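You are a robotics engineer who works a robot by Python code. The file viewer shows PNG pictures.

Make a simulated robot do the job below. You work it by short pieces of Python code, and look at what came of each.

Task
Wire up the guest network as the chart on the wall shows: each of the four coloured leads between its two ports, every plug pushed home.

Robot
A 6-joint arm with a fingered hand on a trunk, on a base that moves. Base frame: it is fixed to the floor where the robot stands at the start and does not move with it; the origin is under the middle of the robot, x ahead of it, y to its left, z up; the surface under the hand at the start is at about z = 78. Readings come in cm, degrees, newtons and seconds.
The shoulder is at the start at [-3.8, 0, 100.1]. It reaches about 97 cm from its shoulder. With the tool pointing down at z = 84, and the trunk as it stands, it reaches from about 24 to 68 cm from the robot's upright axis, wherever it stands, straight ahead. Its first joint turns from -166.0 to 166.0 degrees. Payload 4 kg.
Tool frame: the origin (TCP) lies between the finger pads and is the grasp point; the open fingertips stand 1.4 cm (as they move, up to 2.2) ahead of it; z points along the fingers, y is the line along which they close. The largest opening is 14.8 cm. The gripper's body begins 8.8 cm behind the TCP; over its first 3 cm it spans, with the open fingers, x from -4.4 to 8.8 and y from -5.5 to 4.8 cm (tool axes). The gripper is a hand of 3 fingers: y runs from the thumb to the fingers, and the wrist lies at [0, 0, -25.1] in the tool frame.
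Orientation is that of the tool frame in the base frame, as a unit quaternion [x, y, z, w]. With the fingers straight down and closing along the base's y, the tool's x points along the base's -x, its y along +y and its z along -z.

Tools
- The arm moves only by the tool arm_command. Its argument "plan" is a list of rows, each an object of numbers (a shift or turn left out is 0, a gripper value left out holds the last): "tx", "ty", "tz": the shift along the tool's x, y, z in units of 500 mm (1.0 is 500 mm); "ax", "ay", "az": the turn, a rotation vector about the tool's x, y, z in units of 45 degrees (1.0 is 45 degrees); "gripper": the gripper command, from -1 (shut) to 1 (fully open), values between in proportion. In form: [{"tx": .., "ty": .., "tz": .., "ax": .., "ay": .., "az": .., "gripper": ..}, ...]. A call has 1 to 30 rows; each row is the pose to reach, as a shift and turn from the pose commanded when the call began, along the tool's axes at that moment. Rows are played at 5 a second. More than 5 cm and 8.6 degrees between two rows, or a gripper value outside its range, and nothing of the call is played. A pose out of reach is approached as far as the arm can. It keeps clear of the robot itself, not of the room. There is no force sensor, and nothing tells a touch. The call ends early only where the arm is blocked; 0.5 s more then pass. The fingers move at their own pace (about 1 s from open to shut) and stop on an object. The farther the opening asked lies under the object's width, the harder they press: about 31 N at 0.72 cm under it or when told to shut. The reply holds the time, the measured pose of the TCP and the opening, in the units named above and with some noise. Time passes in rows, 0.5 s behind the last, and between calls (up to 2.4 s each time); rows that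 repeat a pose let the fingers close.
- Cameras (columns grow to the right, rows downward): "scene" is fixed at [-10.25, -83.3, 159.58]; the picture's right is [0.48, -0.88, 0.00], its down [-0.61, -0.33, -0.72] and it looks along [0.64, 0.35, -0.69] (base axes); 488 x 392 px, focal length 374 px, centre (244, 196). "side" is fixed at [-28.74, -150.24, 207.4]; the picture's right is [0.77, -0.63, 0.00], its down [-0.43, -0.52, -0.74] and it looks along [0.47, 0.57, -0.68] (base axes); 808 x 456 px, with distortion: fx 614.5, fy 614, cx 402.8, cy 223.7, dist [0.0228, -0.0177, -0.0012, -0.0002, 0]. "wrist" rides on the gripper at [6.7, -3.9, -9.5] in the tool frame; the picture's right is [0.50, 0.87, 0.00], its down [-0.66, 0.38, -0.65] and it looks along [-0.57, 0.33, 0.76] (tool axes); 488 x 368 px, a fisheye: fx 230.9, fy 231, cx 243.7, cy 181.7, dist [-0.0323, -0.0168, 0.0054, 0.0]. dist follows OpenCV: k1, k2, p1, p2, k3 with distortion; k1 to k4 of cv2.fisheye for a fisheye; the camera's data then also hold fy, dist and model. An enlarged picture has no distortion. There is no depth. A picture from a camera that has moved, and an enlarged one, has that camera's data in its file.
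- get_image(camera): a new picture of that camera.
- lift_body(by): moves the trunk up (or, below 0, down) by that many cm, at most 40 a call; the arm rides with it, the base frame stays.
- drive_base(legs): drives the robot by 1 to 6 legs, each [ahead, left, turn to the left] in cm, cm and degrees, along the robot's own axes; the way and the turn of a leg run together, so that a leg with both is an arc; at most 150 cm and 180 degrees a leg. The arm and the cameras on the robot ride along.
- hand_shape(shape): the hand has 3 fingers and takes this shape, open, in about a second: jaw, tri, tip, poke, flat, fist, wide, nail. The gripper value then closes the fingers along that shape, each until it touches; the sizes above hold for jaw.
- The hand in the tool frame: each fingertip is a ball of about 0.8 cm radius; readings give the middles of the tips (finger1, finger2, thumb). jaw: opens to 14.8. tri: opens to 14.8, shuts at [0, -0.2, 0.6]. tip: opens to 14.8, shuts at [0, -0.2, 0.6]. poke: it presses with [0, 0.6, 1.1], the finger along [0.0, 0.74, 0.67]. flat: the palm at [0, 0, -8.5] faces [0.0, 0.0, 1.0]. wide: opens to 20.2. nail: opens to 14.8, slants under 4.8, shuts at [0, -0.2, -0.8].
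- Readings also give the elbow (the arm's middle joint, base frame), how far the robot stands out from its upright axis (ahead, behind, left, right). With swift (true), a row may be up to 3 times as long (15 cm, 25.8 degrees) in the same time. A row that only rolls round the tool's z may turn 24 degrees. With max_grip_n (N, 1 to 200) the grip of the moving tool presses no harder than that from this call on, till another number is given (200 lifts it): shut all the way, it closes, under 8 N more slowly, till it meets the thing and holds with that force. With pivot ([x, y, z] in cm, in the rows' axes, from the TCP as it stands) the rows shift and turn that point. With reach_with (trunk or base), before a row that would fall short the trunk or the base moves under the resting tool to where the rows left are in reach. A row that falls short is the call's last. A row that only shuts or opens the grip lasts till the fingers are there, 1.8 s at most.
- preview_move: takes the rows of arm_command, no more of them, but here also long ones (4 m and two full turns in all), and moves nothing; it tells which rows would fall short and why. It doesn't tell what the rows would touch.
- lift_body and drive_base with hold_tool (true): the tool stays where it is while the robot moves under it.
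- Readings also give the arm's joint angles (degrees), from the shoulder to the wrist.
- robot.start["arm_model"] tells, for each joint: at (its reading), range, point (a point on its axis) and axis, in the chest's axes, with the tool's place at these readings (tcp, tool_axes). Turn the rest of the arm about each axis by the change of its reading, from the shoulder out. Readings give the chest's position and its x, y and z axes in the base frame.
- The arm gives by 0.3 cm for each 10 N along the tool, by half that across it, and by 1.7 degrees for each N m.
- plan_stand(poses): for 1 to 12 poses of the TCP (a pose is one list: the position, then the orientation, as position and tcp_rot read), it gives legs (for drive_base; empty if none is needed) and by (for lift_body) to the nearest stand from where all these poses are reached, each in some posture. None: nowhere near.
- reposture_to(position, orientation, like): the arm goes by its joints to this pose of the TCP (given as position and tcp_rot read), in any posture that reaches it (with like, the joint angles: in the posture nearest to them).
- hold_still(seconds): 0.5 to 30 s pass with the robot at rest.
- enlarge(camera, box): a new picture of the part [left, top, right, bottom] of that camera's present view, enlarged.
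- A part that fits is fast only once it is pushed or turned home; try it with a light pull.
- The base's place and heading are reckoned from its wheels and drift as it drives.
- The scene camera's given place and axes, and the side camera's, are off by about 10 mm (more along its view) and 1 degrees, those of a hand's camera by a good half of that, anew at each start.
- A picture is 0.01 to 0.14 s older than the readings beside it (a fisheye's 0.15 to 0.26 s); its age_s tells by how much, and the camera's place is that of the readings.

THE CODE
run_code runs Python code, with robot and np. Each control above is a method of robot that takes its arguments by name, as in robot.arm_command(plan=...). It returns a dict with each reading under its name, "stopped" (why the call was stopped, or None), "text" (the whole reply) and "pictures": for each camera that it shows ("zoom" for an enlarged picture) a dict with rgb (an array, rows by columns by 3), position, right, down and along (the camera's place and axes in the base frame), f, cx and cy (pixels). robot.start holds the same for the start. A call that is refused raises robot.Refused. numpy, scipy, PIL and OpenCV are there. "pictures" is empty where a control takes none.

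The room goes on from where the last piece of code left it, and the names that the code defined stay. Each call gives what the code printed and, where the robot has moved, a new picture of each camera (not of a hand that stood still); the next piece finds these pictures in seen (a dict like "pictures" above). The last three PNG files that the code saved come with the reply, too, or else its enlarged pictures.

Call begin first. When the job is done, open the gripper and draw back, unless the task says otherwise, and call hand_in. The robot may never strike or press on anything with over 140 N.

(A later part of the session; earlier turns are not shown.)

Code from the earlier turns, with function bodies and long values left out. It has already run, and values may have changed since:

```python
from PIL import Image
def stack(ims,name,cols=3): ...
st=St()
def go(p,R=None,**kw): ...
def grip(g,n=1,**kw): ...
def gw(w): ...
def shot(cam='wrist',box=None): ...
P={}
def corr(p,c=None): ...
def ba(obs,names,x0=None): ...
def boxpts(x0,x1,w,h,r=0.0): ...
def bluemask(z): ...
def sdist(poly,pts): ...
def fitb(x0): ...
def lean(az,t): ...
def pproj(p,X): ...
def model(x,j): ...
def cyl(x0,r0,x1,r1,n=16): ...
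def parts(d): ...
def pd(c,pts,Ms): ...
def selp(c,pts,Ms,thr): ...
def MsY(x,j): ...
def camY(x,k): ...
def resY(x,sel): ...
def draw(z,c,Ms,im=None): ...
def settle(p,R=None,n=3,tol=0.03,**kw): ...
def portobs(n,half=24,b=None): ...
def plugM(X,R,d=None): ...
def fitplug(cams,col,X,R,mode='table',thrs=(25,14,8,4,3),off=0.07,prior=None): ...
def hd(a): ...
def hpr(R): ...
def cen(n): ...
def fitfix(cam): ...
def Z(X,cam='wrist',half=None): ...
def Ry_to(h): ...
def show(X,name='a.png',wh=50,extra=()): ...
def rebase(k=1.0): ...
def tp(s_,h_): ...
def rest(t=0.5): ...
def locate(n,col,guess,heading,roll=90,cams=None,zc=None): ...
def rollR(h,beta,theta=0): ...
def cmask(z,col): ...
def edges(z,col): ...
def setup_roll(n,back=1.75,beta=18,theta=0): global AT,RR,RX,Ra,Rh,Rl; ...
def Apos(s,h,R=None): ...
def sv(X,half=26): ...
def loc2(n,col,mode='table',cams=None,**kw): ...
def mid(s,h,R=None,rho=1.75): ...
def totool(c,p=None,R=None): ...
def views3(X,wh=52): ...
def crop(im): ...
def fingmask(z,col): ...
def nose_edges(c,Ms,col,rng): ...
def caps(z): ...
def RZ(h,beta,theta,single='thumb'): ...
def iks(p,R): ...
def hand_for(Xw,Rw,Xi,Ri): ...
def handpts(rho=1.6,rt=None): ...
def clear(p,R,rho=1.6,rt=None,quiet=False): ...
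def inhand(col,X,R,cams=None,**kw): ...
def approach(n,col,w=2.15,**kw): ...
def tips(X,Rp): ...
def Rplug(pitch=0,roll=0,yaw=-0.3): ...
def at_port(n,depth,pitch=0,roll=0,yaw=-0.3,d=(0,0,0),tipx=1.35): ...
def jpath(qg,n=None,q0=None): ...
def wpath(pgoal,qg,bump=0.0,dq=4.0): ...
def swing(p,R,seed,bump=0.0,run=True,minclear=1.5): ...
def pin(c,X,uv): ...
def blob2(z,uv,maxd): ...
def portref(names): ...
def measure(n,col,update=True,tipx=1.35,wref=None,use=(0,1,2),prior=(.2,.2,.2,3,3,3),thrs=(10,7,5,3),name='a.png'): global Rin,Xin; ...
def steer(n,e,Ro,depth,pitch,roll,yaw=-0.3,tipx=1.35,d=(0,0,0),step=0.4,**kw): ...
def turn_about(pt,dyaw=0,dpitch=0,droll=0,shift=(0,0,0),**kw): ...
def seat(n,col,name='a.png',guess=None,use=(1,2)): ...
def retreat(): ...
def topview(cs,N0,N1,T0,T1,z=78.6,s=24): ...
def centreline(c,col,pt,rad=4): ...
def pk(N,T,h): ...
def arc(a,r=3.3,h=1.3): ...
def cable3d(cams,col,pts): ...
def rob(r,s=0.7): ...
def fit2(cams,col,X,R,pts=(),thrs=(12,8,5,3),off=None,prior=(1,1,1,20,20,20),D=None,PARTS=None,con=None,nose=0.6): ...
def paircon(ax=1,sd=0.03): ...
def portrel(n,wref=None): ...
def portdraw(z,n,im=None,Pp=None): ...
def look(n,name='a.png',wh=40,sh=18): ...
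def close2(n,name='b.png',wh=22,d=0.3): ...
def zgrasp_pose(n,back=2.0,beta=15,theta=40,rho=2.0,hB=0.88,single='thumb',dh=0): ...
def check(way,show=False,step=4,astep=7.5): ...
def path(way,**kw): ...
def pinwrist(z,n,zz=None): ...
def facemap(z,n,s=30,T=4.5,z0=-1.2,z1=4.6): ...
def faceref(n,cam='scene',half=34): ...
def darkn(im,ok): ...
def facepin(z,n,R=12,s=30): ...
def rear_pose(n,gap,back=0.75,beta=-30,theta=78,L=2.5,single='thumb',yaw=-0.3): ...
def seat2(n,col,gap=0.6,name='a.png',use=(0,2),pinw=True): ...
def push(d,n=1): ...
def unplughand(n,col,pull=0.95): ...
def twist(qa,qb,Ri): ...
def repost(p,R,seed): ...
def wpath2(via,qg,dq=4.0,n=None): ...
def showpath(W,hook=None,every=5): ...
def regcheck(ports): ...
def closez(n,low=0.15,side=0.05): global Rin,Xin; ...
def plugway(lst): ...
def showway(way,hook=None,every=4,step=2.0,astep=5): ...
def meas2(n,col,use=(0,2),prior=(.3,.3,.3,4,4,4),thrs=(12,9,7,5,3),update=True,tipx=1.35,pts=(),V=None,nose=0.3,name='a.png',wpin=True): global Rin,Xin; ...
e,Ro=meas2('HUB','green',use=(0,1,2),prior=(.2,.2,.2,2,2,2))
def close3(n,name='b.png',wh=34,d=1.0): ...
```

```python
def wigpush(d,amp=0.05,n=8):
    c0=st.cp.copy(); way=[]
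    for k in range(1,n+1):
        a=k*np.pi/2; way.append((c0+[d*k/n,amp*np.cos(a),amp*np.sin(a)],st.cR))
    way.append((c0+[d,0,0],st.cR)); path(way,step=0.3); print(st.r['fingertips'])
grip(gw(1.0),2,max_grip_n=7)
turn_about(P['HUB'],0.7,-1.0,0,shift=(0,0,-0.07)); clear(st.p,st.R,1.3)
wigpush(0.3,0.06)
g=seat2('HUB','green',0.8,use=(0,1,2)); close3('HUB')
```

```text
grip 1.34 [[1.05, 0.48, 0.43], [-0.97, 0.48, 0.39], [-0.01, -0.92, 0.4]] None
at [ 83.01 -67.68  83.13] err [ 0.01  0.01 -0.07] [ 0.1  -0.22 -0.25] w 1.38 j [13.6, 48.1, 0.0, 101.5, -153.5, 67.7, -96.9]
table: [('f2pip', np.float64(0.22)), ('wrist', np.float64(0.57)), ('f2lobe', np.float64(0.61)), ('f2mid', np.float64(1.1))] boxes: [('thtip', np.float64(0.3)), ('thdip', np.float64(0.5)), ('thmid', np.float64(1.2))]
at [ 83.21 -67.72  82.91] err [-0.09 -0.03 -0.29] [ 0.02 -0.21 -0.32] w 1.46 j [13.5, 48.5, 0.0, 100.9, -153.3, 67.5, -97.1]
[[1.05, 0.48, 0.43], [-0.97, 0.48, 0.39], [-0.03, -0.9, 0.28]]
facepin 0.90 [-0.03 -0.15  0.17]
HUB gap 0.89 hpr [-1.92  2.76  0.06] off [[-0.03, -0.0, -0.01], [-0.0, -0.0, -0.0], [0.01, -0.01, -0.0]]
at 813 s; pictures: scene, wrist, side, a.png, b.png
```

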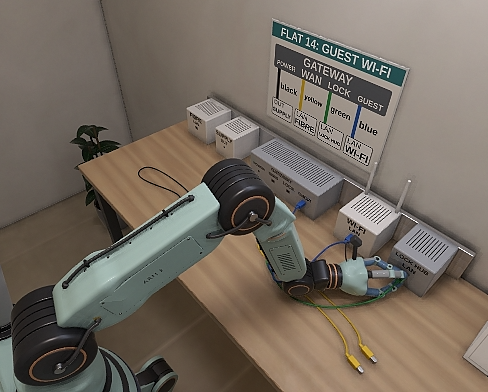

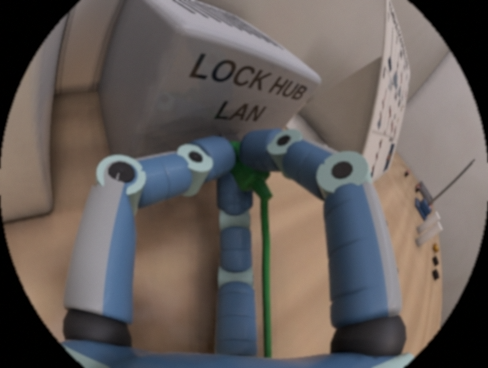

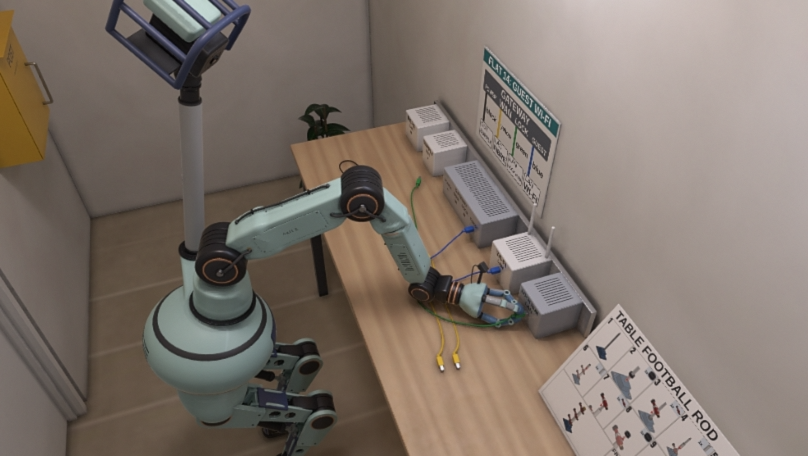

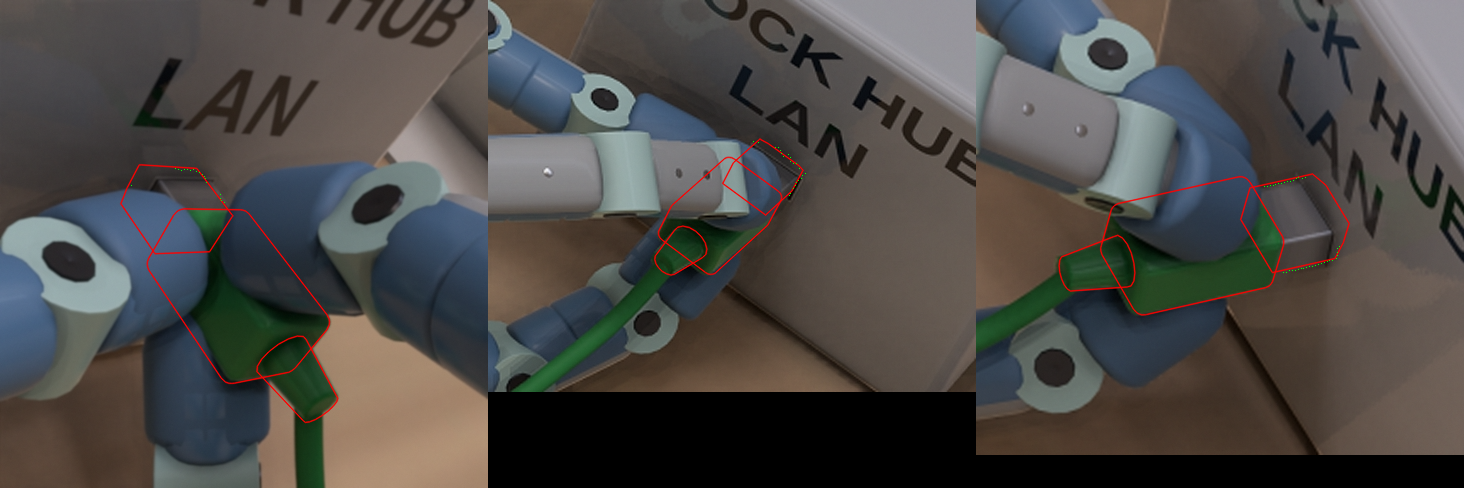

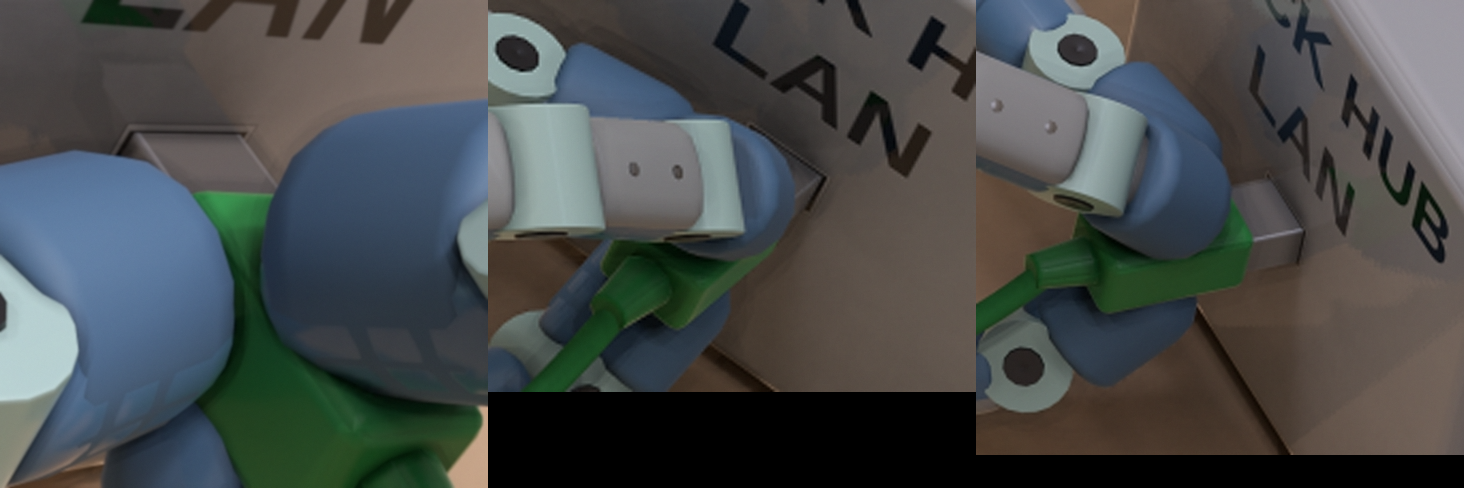

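```python
wigpush(0.35,0.05)
g=seat2('HUB','green',0.7,use=(0,1,2)); close3('HUB')
```

```text
at [ 83.38 -67.53  83.02] err [-0.27  0.15 -0.18] [ 0.03 -0.13 -0.35] w 1.44 j [13.4, 48.5, 0.0, 100.5, -153.1, 67.1, -97.5]
[[1.05, 0.48, 0.43], [-1.03, 0.4, 0.46], [-0.03, -0.9, 0.28]]
facepin 0.92 [-0.02 -0.13  0.16]
HUB gap 0.80 hpr [-3.85  4.83  0.43] off [[-0.02, 0.0, 0.0], [-0.0, -0.0, -0.0], [0.01, -0.01, -0.01]]
at 815 s; pictures: scene, wrist, side, a.png, b.png
```

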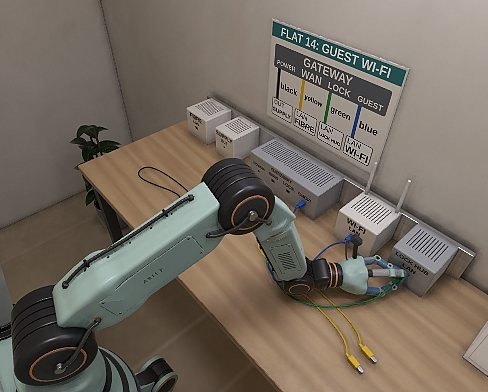

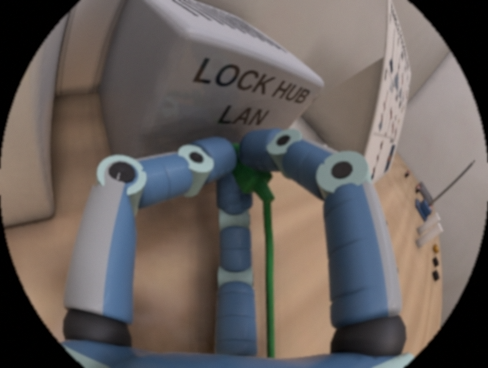

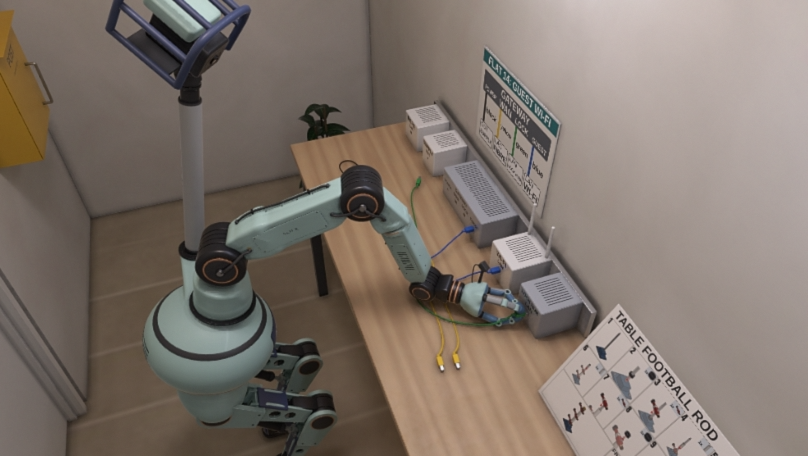

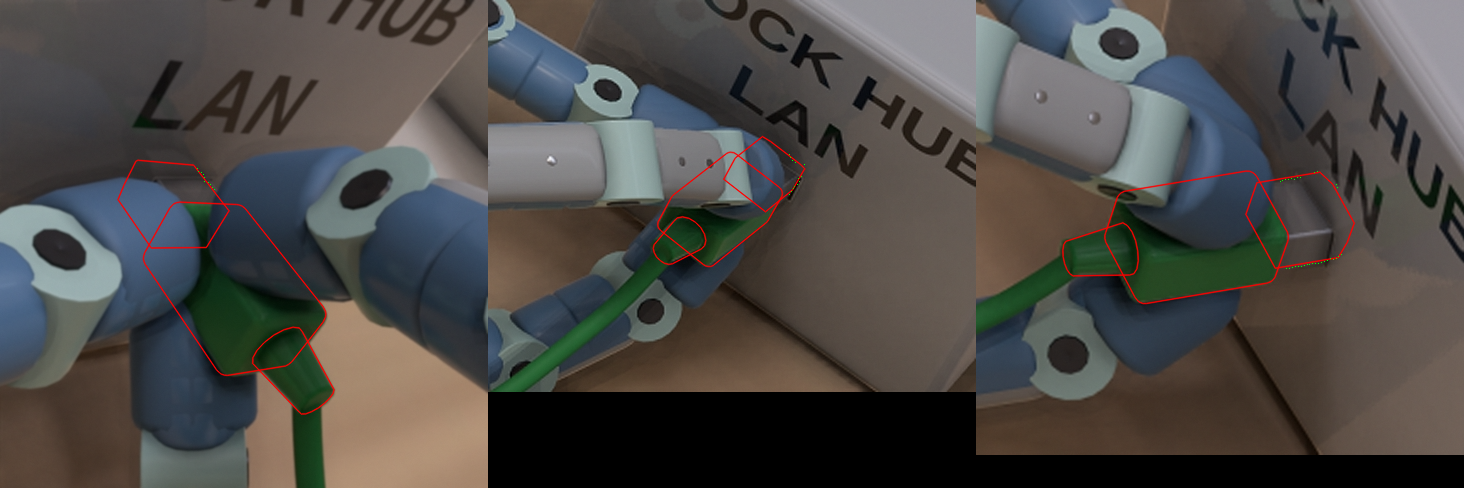

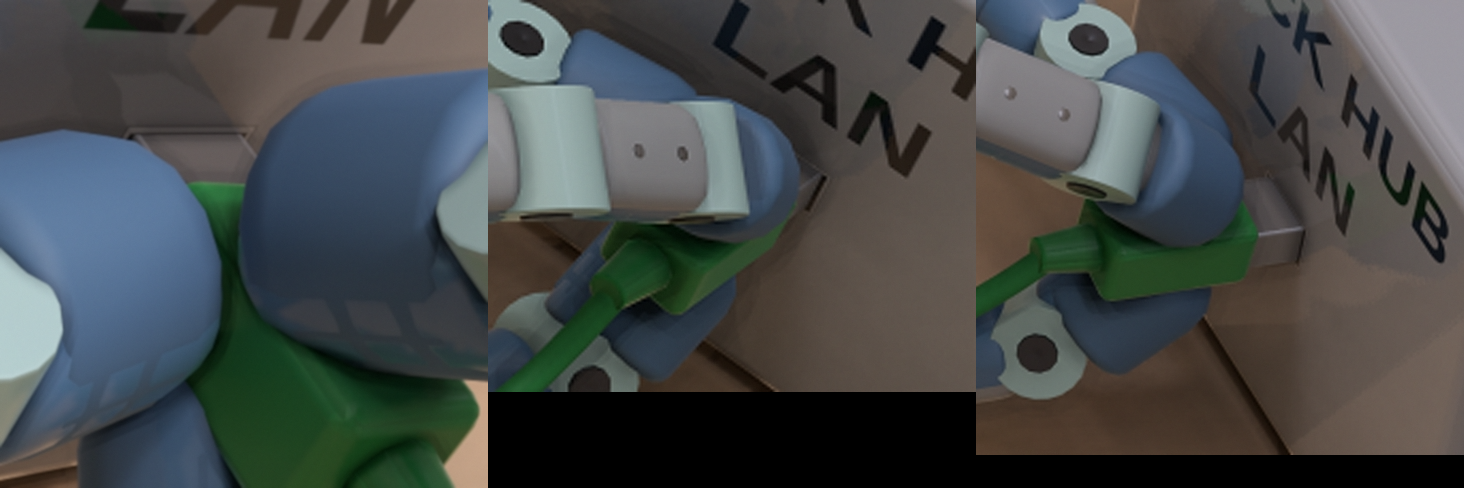

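```python
go(st.cp+[-0.25,0,0],step=0.1,quiet=True)
grip(gw(1.8),3,max_grip_n=4)
turn_about(P['HUB'],0,1.0,0,shift=(-0.9,-0.05,-0.04))
g=seat2('HUB','green',0.8,use=(0,1,2)); print(tips(*seat2.pose)); close3('HUB')
```

```text
grip 1.75 [[1.2, 0.43, 0.47], [-1.21, 0.49, 0.35], [0.05, -1.08, 0.32]] None
at [ 82.67 -67.77  83.05] err [ 0.16 -0.03 -0.15] [ 0.05 -0.56 -0.24] w 1.73 j [13.7, 47.6, 0.0, 102.5, -153.7, 67.5, -97.1]
facepin 0.95 [-0.01 -0.01  0.  ]
HUB gap 0.81 hpr [-3.5   1.94 -0.13] off [[0.01, 0.0, 0.01], [0.0, 0.0, -0.0], [-0.01, -0.01, -0.01]]
[[-1.75, -0.13, 1.17], [-1.97, -0.05, -1.23], [-1.12, 1.25, -0.04]]
at 818 s; pictures: scene, wrist, side, a.png, b.png
```

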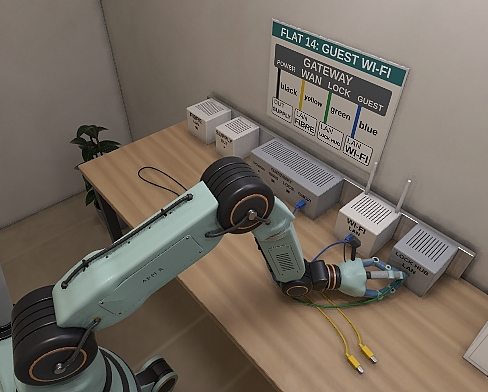

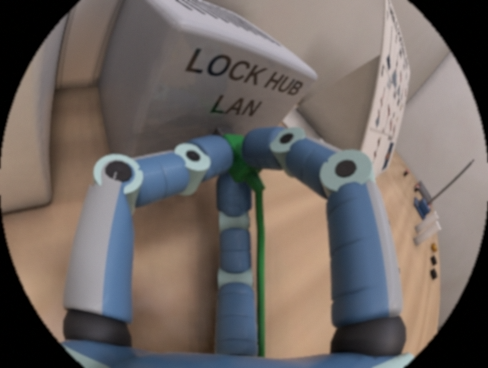

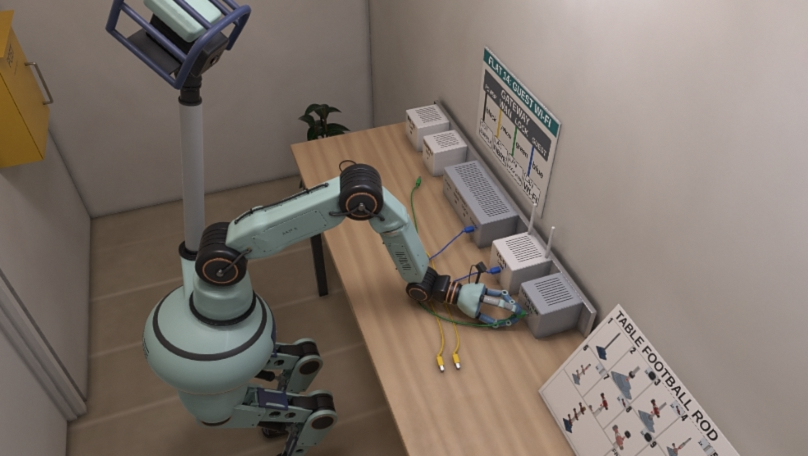

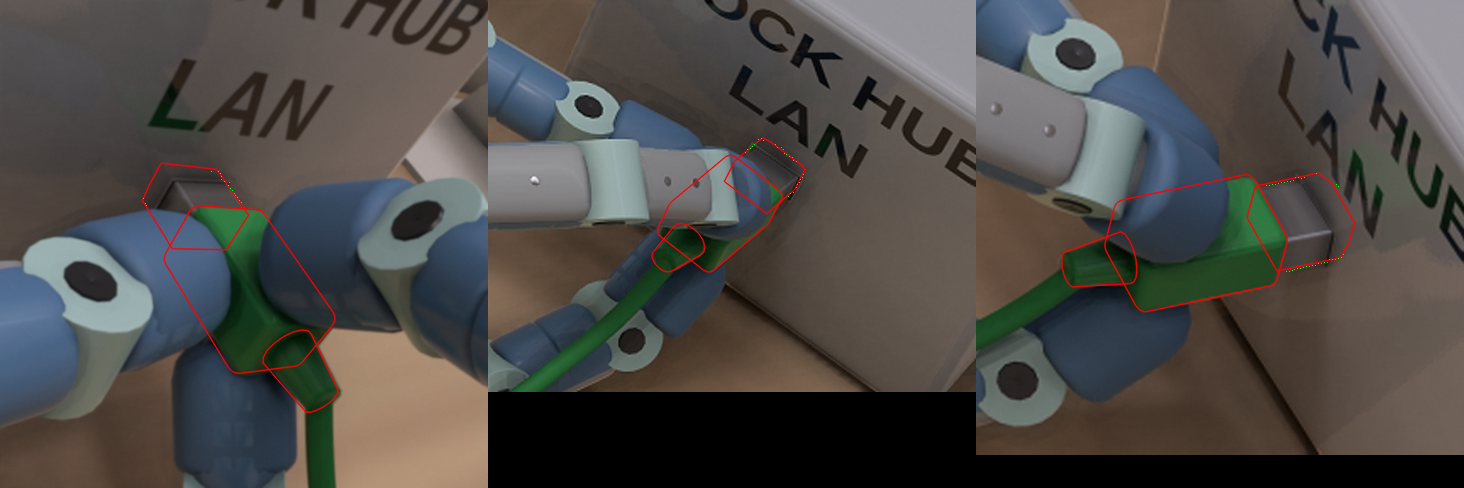

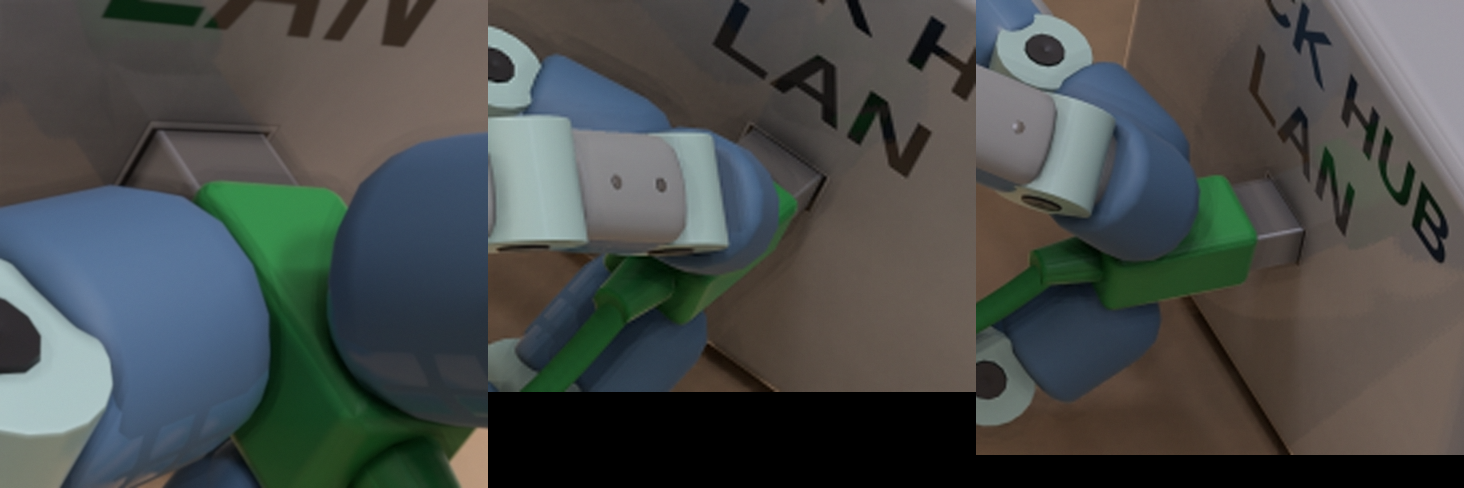

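```python
grip(gw(1.0),3,max_grip_n=7)
go(st.cp+[0.15,-0.12,-0.03],step=0.1,quiet=True)
wigpush(0.5,0.04)
g=seat2('HUB','green',0.7,use=(0,1,2)); print(tips(*seat2.pose))
```

```text
grip 1.56 [[1.16, 0.53, 0.38], [-1.11, 0.48, 0.41], [-0.04, -1.12, 0.47]] None
at [ 82.97 -67.66  83.03] err [-0.19  0.19 -0.14] [-0.03 -0.46 -0.48] w 1.53 j [13.7, 48.0, 0.0, 101.5, -153.4, 66.9, -97.5]
[[1.16, 0.53, 0.38], [-1.05, 0.55, 0.29], [0.03, -0.86, 0.33]]
facepin 0.91 [-0.08 -0.13  0.09]
HUB gap 0.60 hpr [-1.5   1.96 -0.2 ] off [[-0.0, 0.01, -0.01], [0.0, -0.0, -0.0], [0.0, -0.01, -0.01]]
[[-1.79, 0.05, 1.11], [-1.96, 0.16, -1.1], [-1.03, 1.22, -0.02]]
at 822 s; pictures: scene, wrist, side, a.png
```

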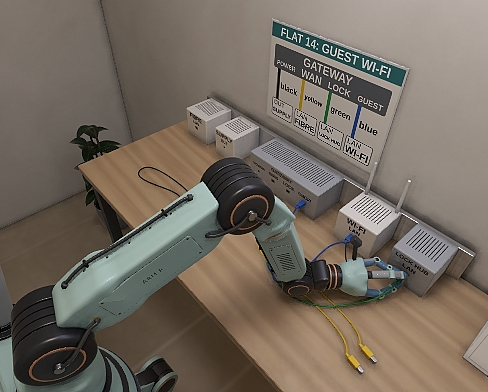

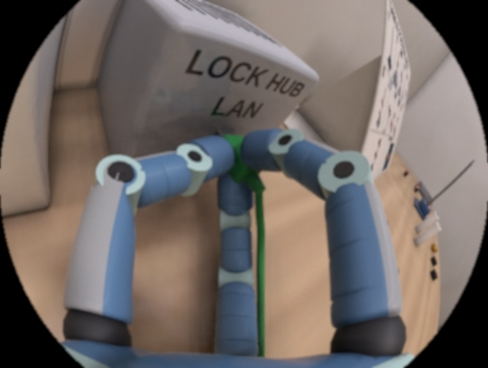

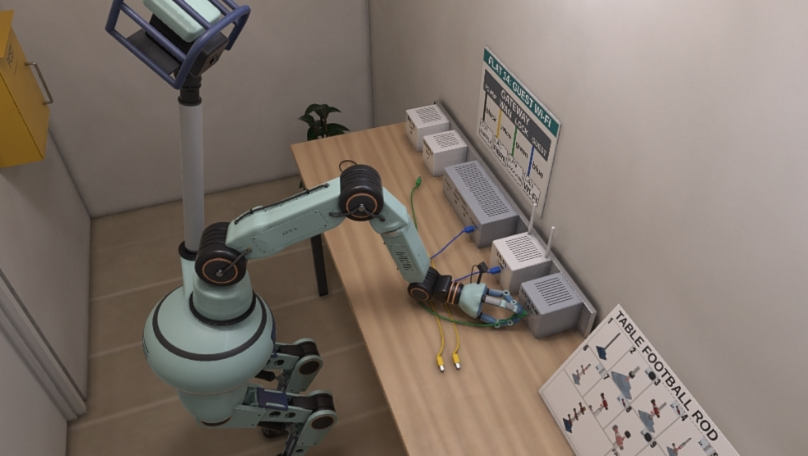

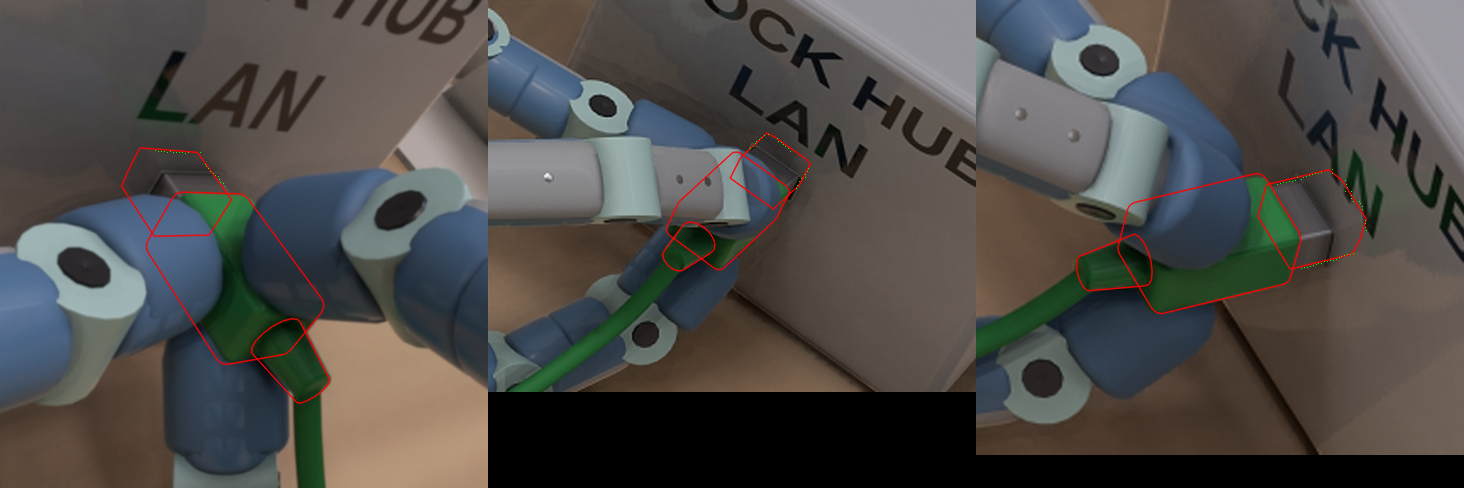

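```python
def release_side(n):
    go(st.cp+[-0.25,0.05,0],step=0.1,quiet=True)
    turn_about(P[n],0,1.5,0,quiet=True)
    grip(gw(1.9),3,max_grip_n=4); grip(gw(2.25),2)
    back=-st.cR[:,2].copy(); back[2]=0; back/=np.linalg.norm(back)
    turn_about(P[n],0,3,0,shift=back*1.2-[0,0,0.15],step=0.25,astep=1.5,quiet=True); grip(gw(2.7),2)
    go(st.cp+back*2.0+[0,0,0.15],step=0.4,quiet=True)
    go(st.cp+back*2.0+[0,0,3],step=0.8,quiet=True); go(st.cp+[-3,0,9],step=2)
release_side('HUB')
for s in('thumb','f1'):
    p,R=rear_pose('HUB',0.6,1.0,0,76,single=s); clear(p,R,2.2); print(s,iks(p,R))
g=seat2('HUB','green',0.6,use=(1,2))
```

```text
grip 1.99 [[1.65, 0.9, 0.61], [-1.57, 0.98, 0.59], [-0.01, -1.81, 0.6]] None
grip 2.29 [[1.67, 0.86, 0.65], [-1.66, 1.03, 0.59], [0.01, -1.92, 0.63]] None
grip 2.66 [[1.8, 0.98, 0.64], [-1.86, 0.98, 0.62], [0.0, -2.07, 0.55]] None
at [ 75.78 -64.72  95.15] err [-0.09 -0.16 -0.21] [ 0.   -0.52 -0.15] w 2.66 j [13.0, 23.5, 0.0, 122.1, -151.2, 60.3, -102.9]
table: [('f1pip', np.float64(2.4)), ('f2pip', np.float64(2.4)), ('f2dip', np.float64(2.41)), ('f1dip', np.float64(2.41))] boxes: [('thtip', np.float64(2.79)), ('f2tip', np.float64(3.58)), ('f1tip', np.float64(3.58))]
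thumb [[34, 44, 0, 103, -40, -61, -159], [34, 44, 0, 103, 140, 61, 21]]
table: [('f2pip', np.float64(2.4)), ('thpip', np.float64(2.4)), ('f2dip', np.float64(2.41)), ('thdip', np.float64(2.41))] boxes: [('f1tip', np.float64(2.79)), ('thtip', np.float64(3.58)), ('f2tip', np.float64(3.58))]
f1 [[34, 44, 0, 103, 140, 61, -99], [34, 44, 0, 103, -40, -61, 81]]
HUB gap 0.61 hpr [-2.34  2.73  2.65] off [[-0.0, 0.0, -0.0], [0.0, -0.01, -0.0]]
at 831 s; pictures: scene, wrist, side, a.png
```

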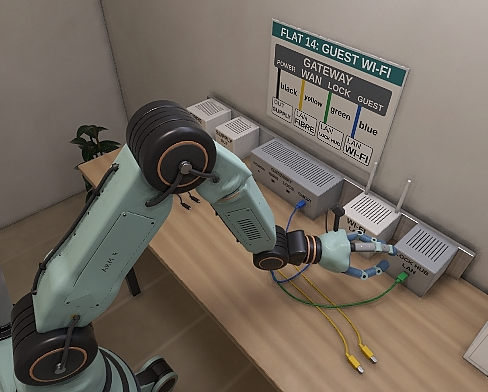

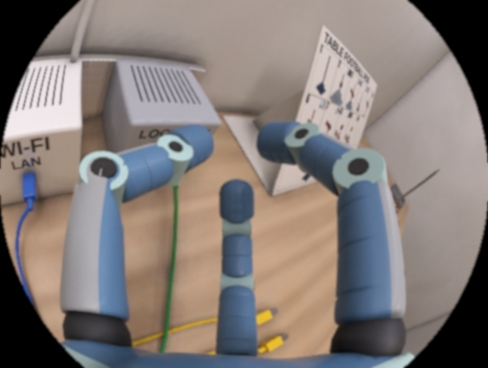

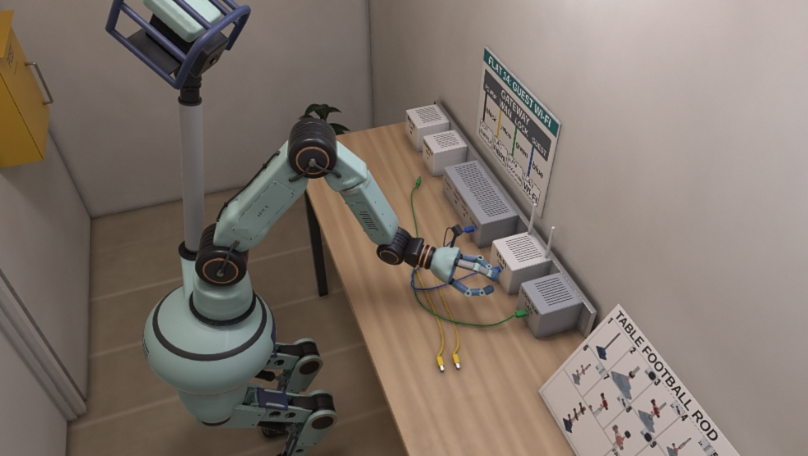

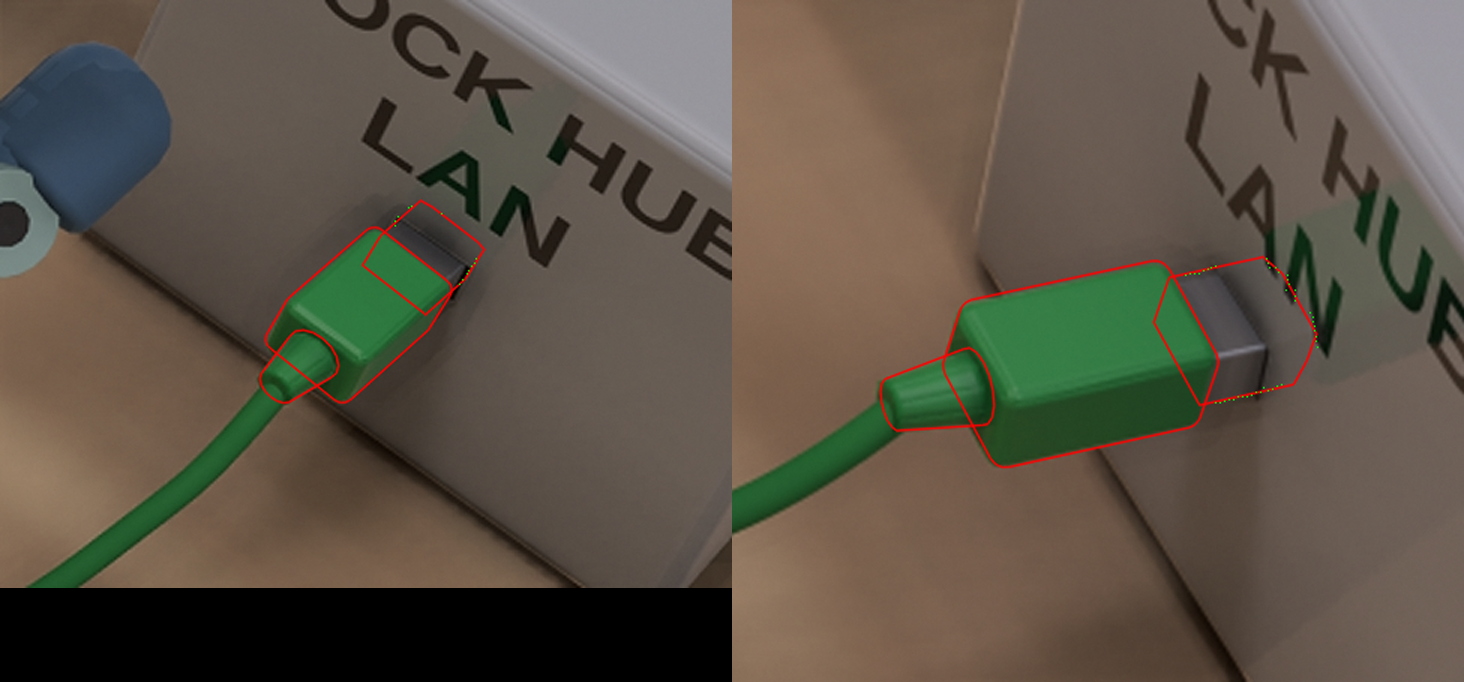

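```python
def rear_come(n,col,single='f1',theta=76,seed=None,gap=0.6,beta=0):
    p,R=rear_pose(n,gap,0.9,beta,theta,single=single); clear(p,R,2.2)
    if seed is not None:
        go(st.cp+[-4,0,6],step=3,quiet=True)
        repost(p+[-9,0,17],R,seed)
    go(p+[-2,0,5],R,step=2.5,quiet=True); go(p+[0,0,2.0],R,step=1,quiet=True); go(p,R,step=0.4); rest()
    g=seat2(n,col,gap); X,Rp=seat2.pose; z=seat2.V[0]
    true_p=st.p+(z['position']-corr(shot())['position'])
    c=Rp.T@(true_p+st.R@[0,0,0.6]-X); print('tip centre in plug frame',c); return g,c
g,c=rear_come('HUB','green',seed=[34,30,0,110,-40,-61,81])
```

```text
table: [('f2pip', np.float64(2.4)), ('thpip', np.float64(2.4)), ('f2dip', np.float64(2.41)), ('thdip', np.float64(2.41))] boxes: [('f1tip', np.float64(2.69)), ('thtip', np.float64(3.48)), ('f2tip', np.float64(3.48))]
repost [ 71.85 -68.54 100.05] [ 0.07 -0.04 -0.04] [43.6, 17.5, 0.0, 119.0, -54.7, -58.1, 94.2] None
at [ 80.84 -68.45  82.98] err [ 0.06  0.05 -0.11] [-0.04 -0.08  0.05] w 2.67 j [33.9, 44.3, 0.0, 102.7, -40.1, -60.7, 80.4]
rest [ 80.84 -68.46  83.01] fk [ 80.67 -68.5   82.99] cmd [ 80.78 -68.5   83.09]
facepin 0.94 [-0.01 -0.04  0.03]
HUB gap 0.62 hpr [-3.23  2.82  0.36] off [[-0.0, 0.01, -0.02], [0.0, -0.01, -0.0]]
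tip centre in plug frame [-3.31 -0.24 -0.28]
at 841 s; pictures: scene, wrist, side, a.png
```

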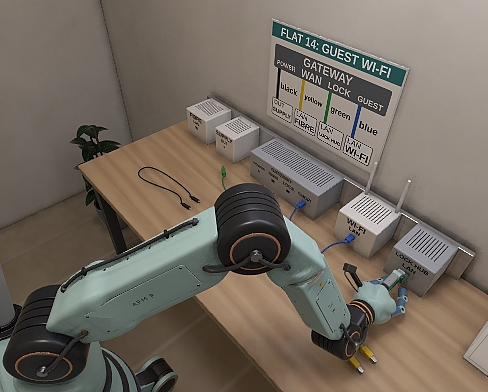

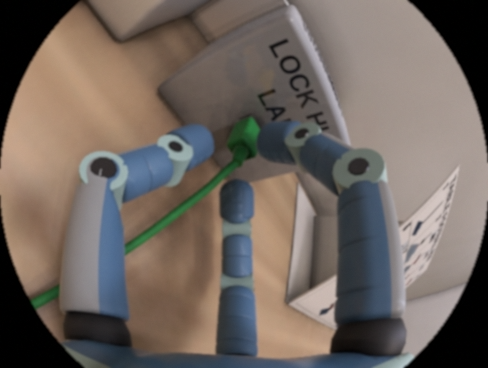

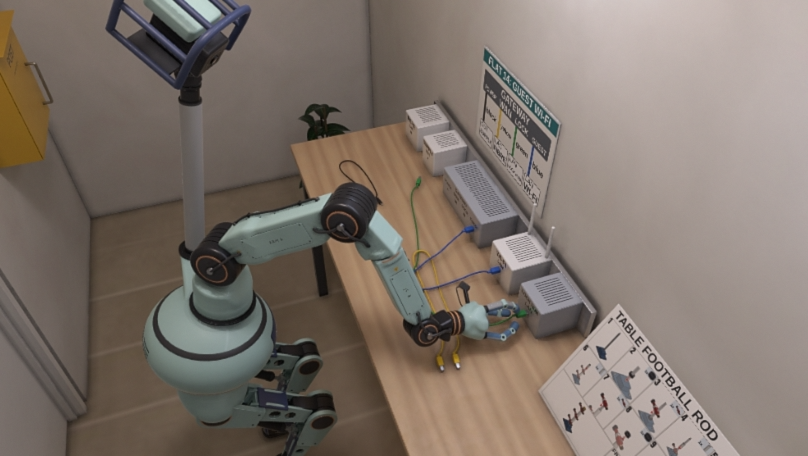

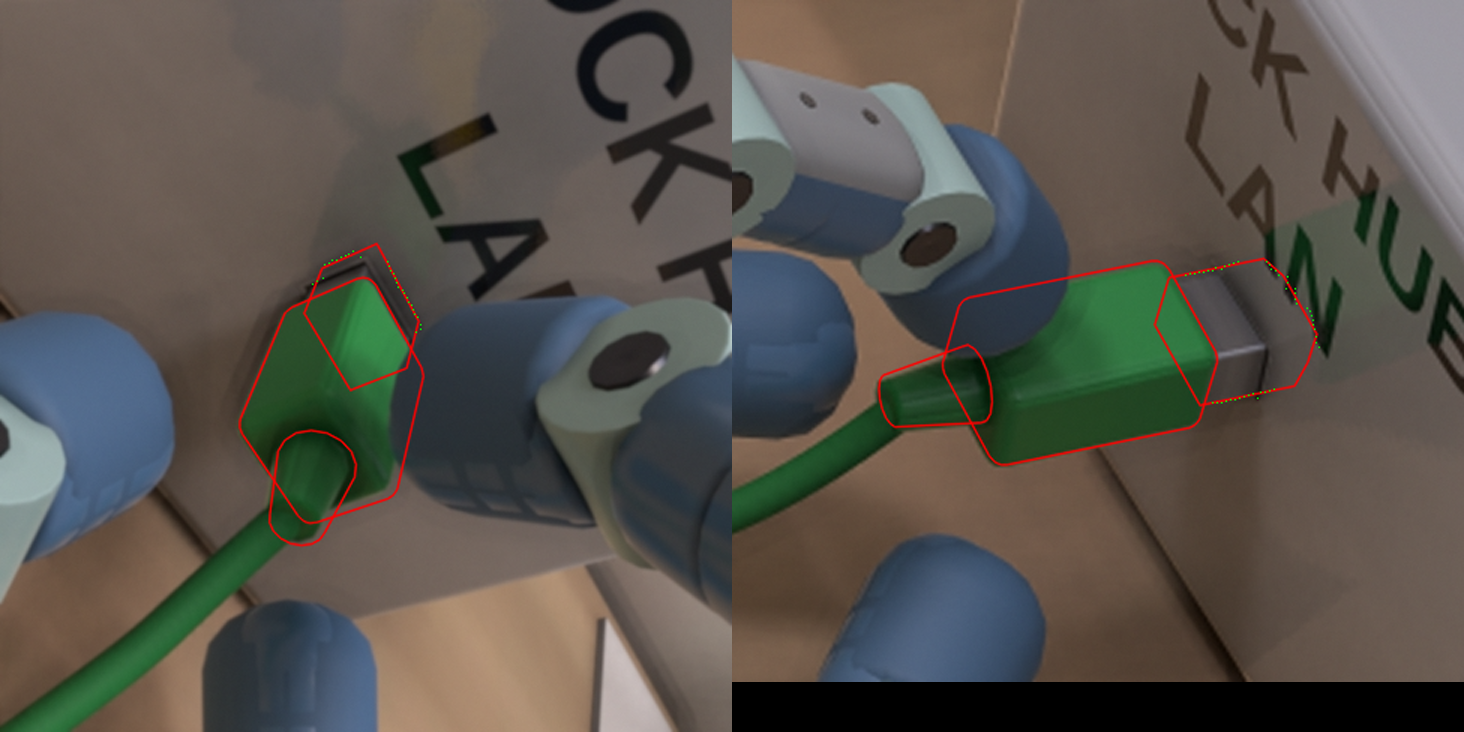

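```python
def pushhome(n,col,g,pre=(-0.1,0.05,0.05),maxlag=0.75):
    go(st.cp+np.array(pre),step=0.15,quiet=True)
    grip(gw(1.2),3,max_grip_n=10); grip(-1,1); lag0=(st.cp-st.p)[0]
    push(0.35,2)
    for k in range(5):
        g=seat2(n,col,g); lag=(st.cp-st.p)[0]
        if lag>maxlag or (g<0.06 and lag>0.6): break
        push(0.25,1)
    return g
g=pushhome('HUB','green',g)
```

```text
grip 1.06 [[0.92, 0.65, 0.53], [-0.92, 0.48, 0.5], [-0.03, -1.16, 0.55]] None
grip 0.78 [[0.93, 0.55, 0.48], [-0.8, 0.55, 0.44], [0.01, -1.16, 0.47]] None
lag [ 0.1  -0.08  0.05] tips [[0.87, 0.56, 0.48], [-0.62, 0.5, 0.53], [0.06, -1.02, 0.49]] 0.73
lag [ 0.53  0.03 -0.04] tips [[0.87, 0.56, 0.48], [-0.62, 0.5, 0.53], [-0.04, -0.9, 0.46]] 0.73
facepin 0.95 [0.05 0.07 0.03]
HUB gap 0.56 hpr [-3.21  2.91  0.15] off [[0.01, 0.02, -0.0], [-0.0, -0.01, -0.01]]
lag [ 0.61  0.03 -0.03] tips [[0.75, 0.51, 0.41], [-0.78, 0.5, 0.45], [-0.04, -0.9, 0.46]] 0.73
facepin 0.95 [0.09 0.1  0.09]
HUB gap 0.48 hpr [-2.98  3.7   0.15] off [[0.0, 0.01, -0.01], [-0.0, -0.01, -0.01]]
lag [ 0.72 -0.13  0.13] tips [[0.75, 0.51, 0.41], [-0.78, 0.5, 0.45], [-0.04, -0.9, 0.46]] 0.77
facepin 0.93 [ 0.02  0.08 -0.03]
HUB gap 0.40 hpr [-4.02  3.2   0.33] off [[-0.0, 0.01, -0.01], [-0.0, -0.01, -0.01]]
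lag [0.63 0.05 0.18] tips [[0.75, 0.51, 0.41], [-0.78, 0.5, 0.45], [-0.04, -0.9, 0.46]] 0.77
facepin 0.94 [0.1  0.15 0.04]
HUB gap 0.05 hpr [-3.18  2.75 -0.03] off [[0.01, 0.01, -0.0], [-0.0, -0.01, -0.01]]
at 848 s; pictures: scene, wrist, side, a.png
```

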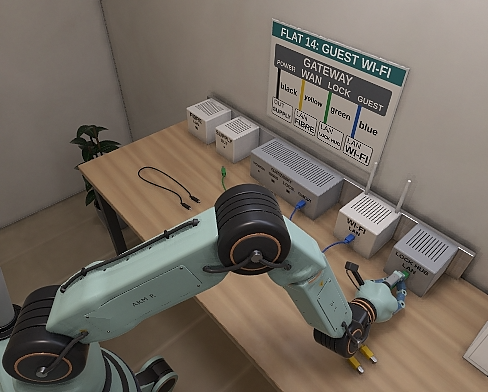

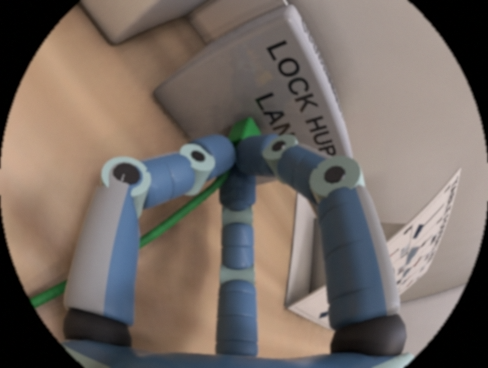

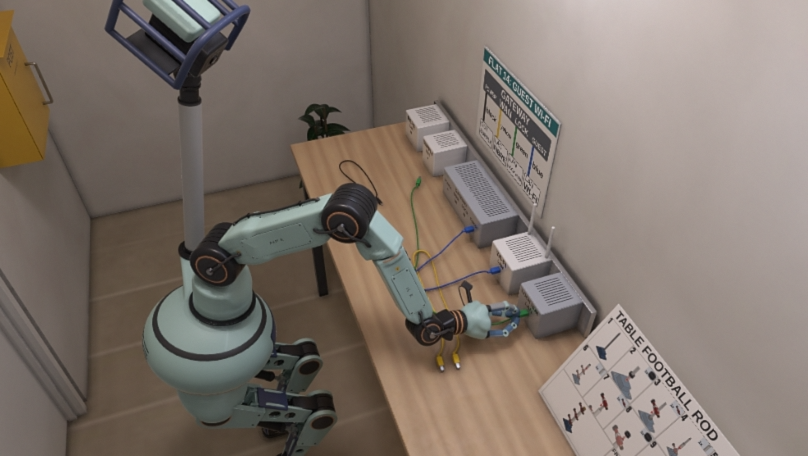

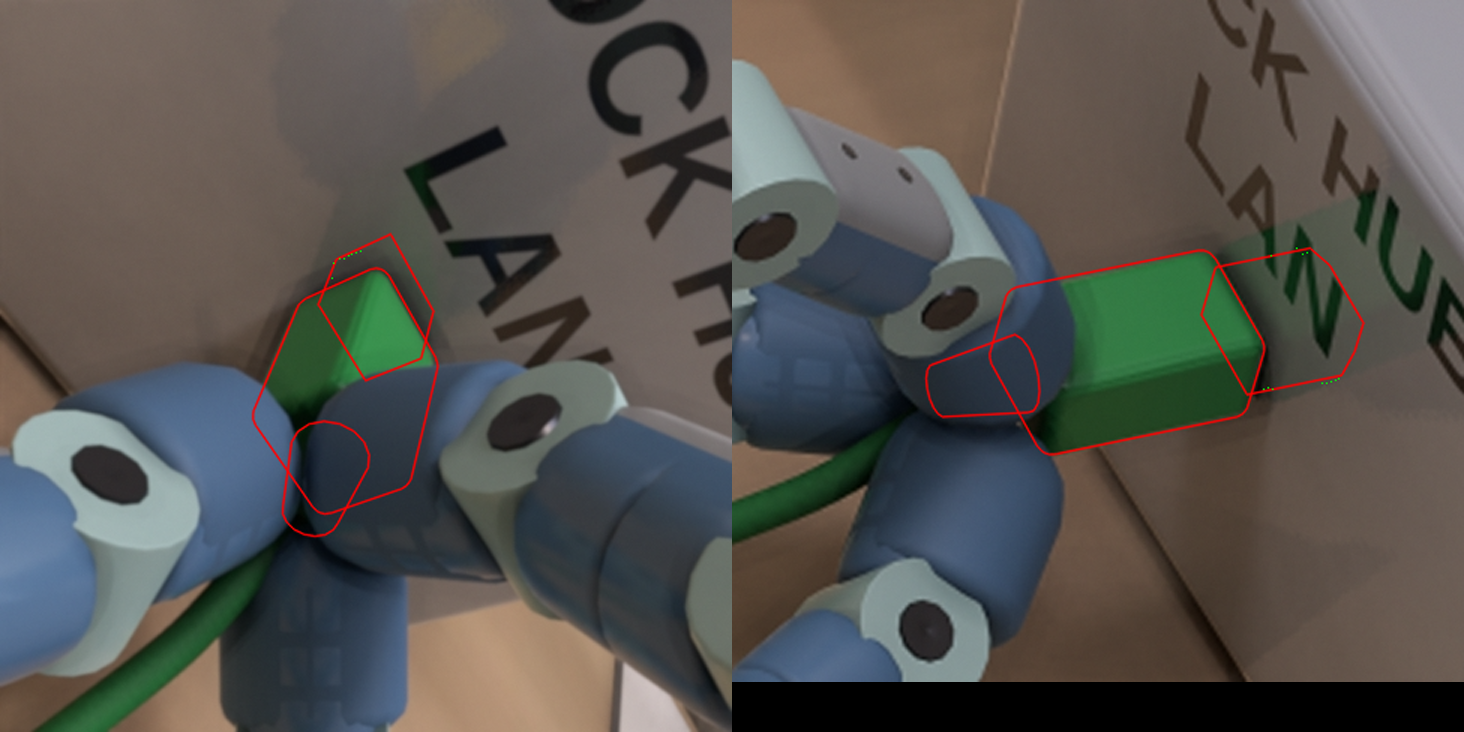

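```python
push(0.22,1); g=seat2('HUB','green',0.02,'b.png')
unplughand('HUB','green',pull=(st.cp-st.p)[0]+0.18)
go(st.cp+[-8,12,8],step=3)
g=seat2('HUB','green',0.0,use=(1,2))
cs=Z([70,-35,78.6],'side',190)
Image.fromarray(topview(cs,46,92,-85,10,s=14)).save('c.png')
```

```text
lag [0.75 0.18 0.15] tips [[0.75, 0.51, 0.41], [-0.78, 0.5, 0.45], [-0.04, -0.9, 0.46]] 0.77
facepin 0.94 [0.05 0.03 0.06]
HUB gap -0.01 hpr [-1.1   2.04 -0.09] off [[-0.0, 0.01, -0.01], [0.0, -0.01, -0.0]]
lag at pull [0.1  0.07 0.1 ]
grip 2.91 [[1.88, 1.02, 0.63], [-1.86, 1.07, 0.58], [0.04, -2.13, 0.6]] None
at [ 76.31 -68.49  92.17] err [-0.12 -0.04  0.03] [-0.16  0.03 -0.05] w 2.91 j [38.4, 30.0, 0.0, 112.6, -46.6, -59.3, 86.0]
at [ 68.4  -56.59  99.95] err [-0.02 -0.14 -0.19] [-0.16  0.03 -0.05] w 2.91 j [32.1, 5.7, 0.0, 137.5, -39.5, -57.1, 82.2]
HUB gap -0.01 hpr [-0.59  1.18  1.86] off [[-0.01, 0.0, -0.0], [0.01, -0.01, -0.0]]
at 857 s; pictures: scene, wrist, side, b.png, a.png, c.png
```

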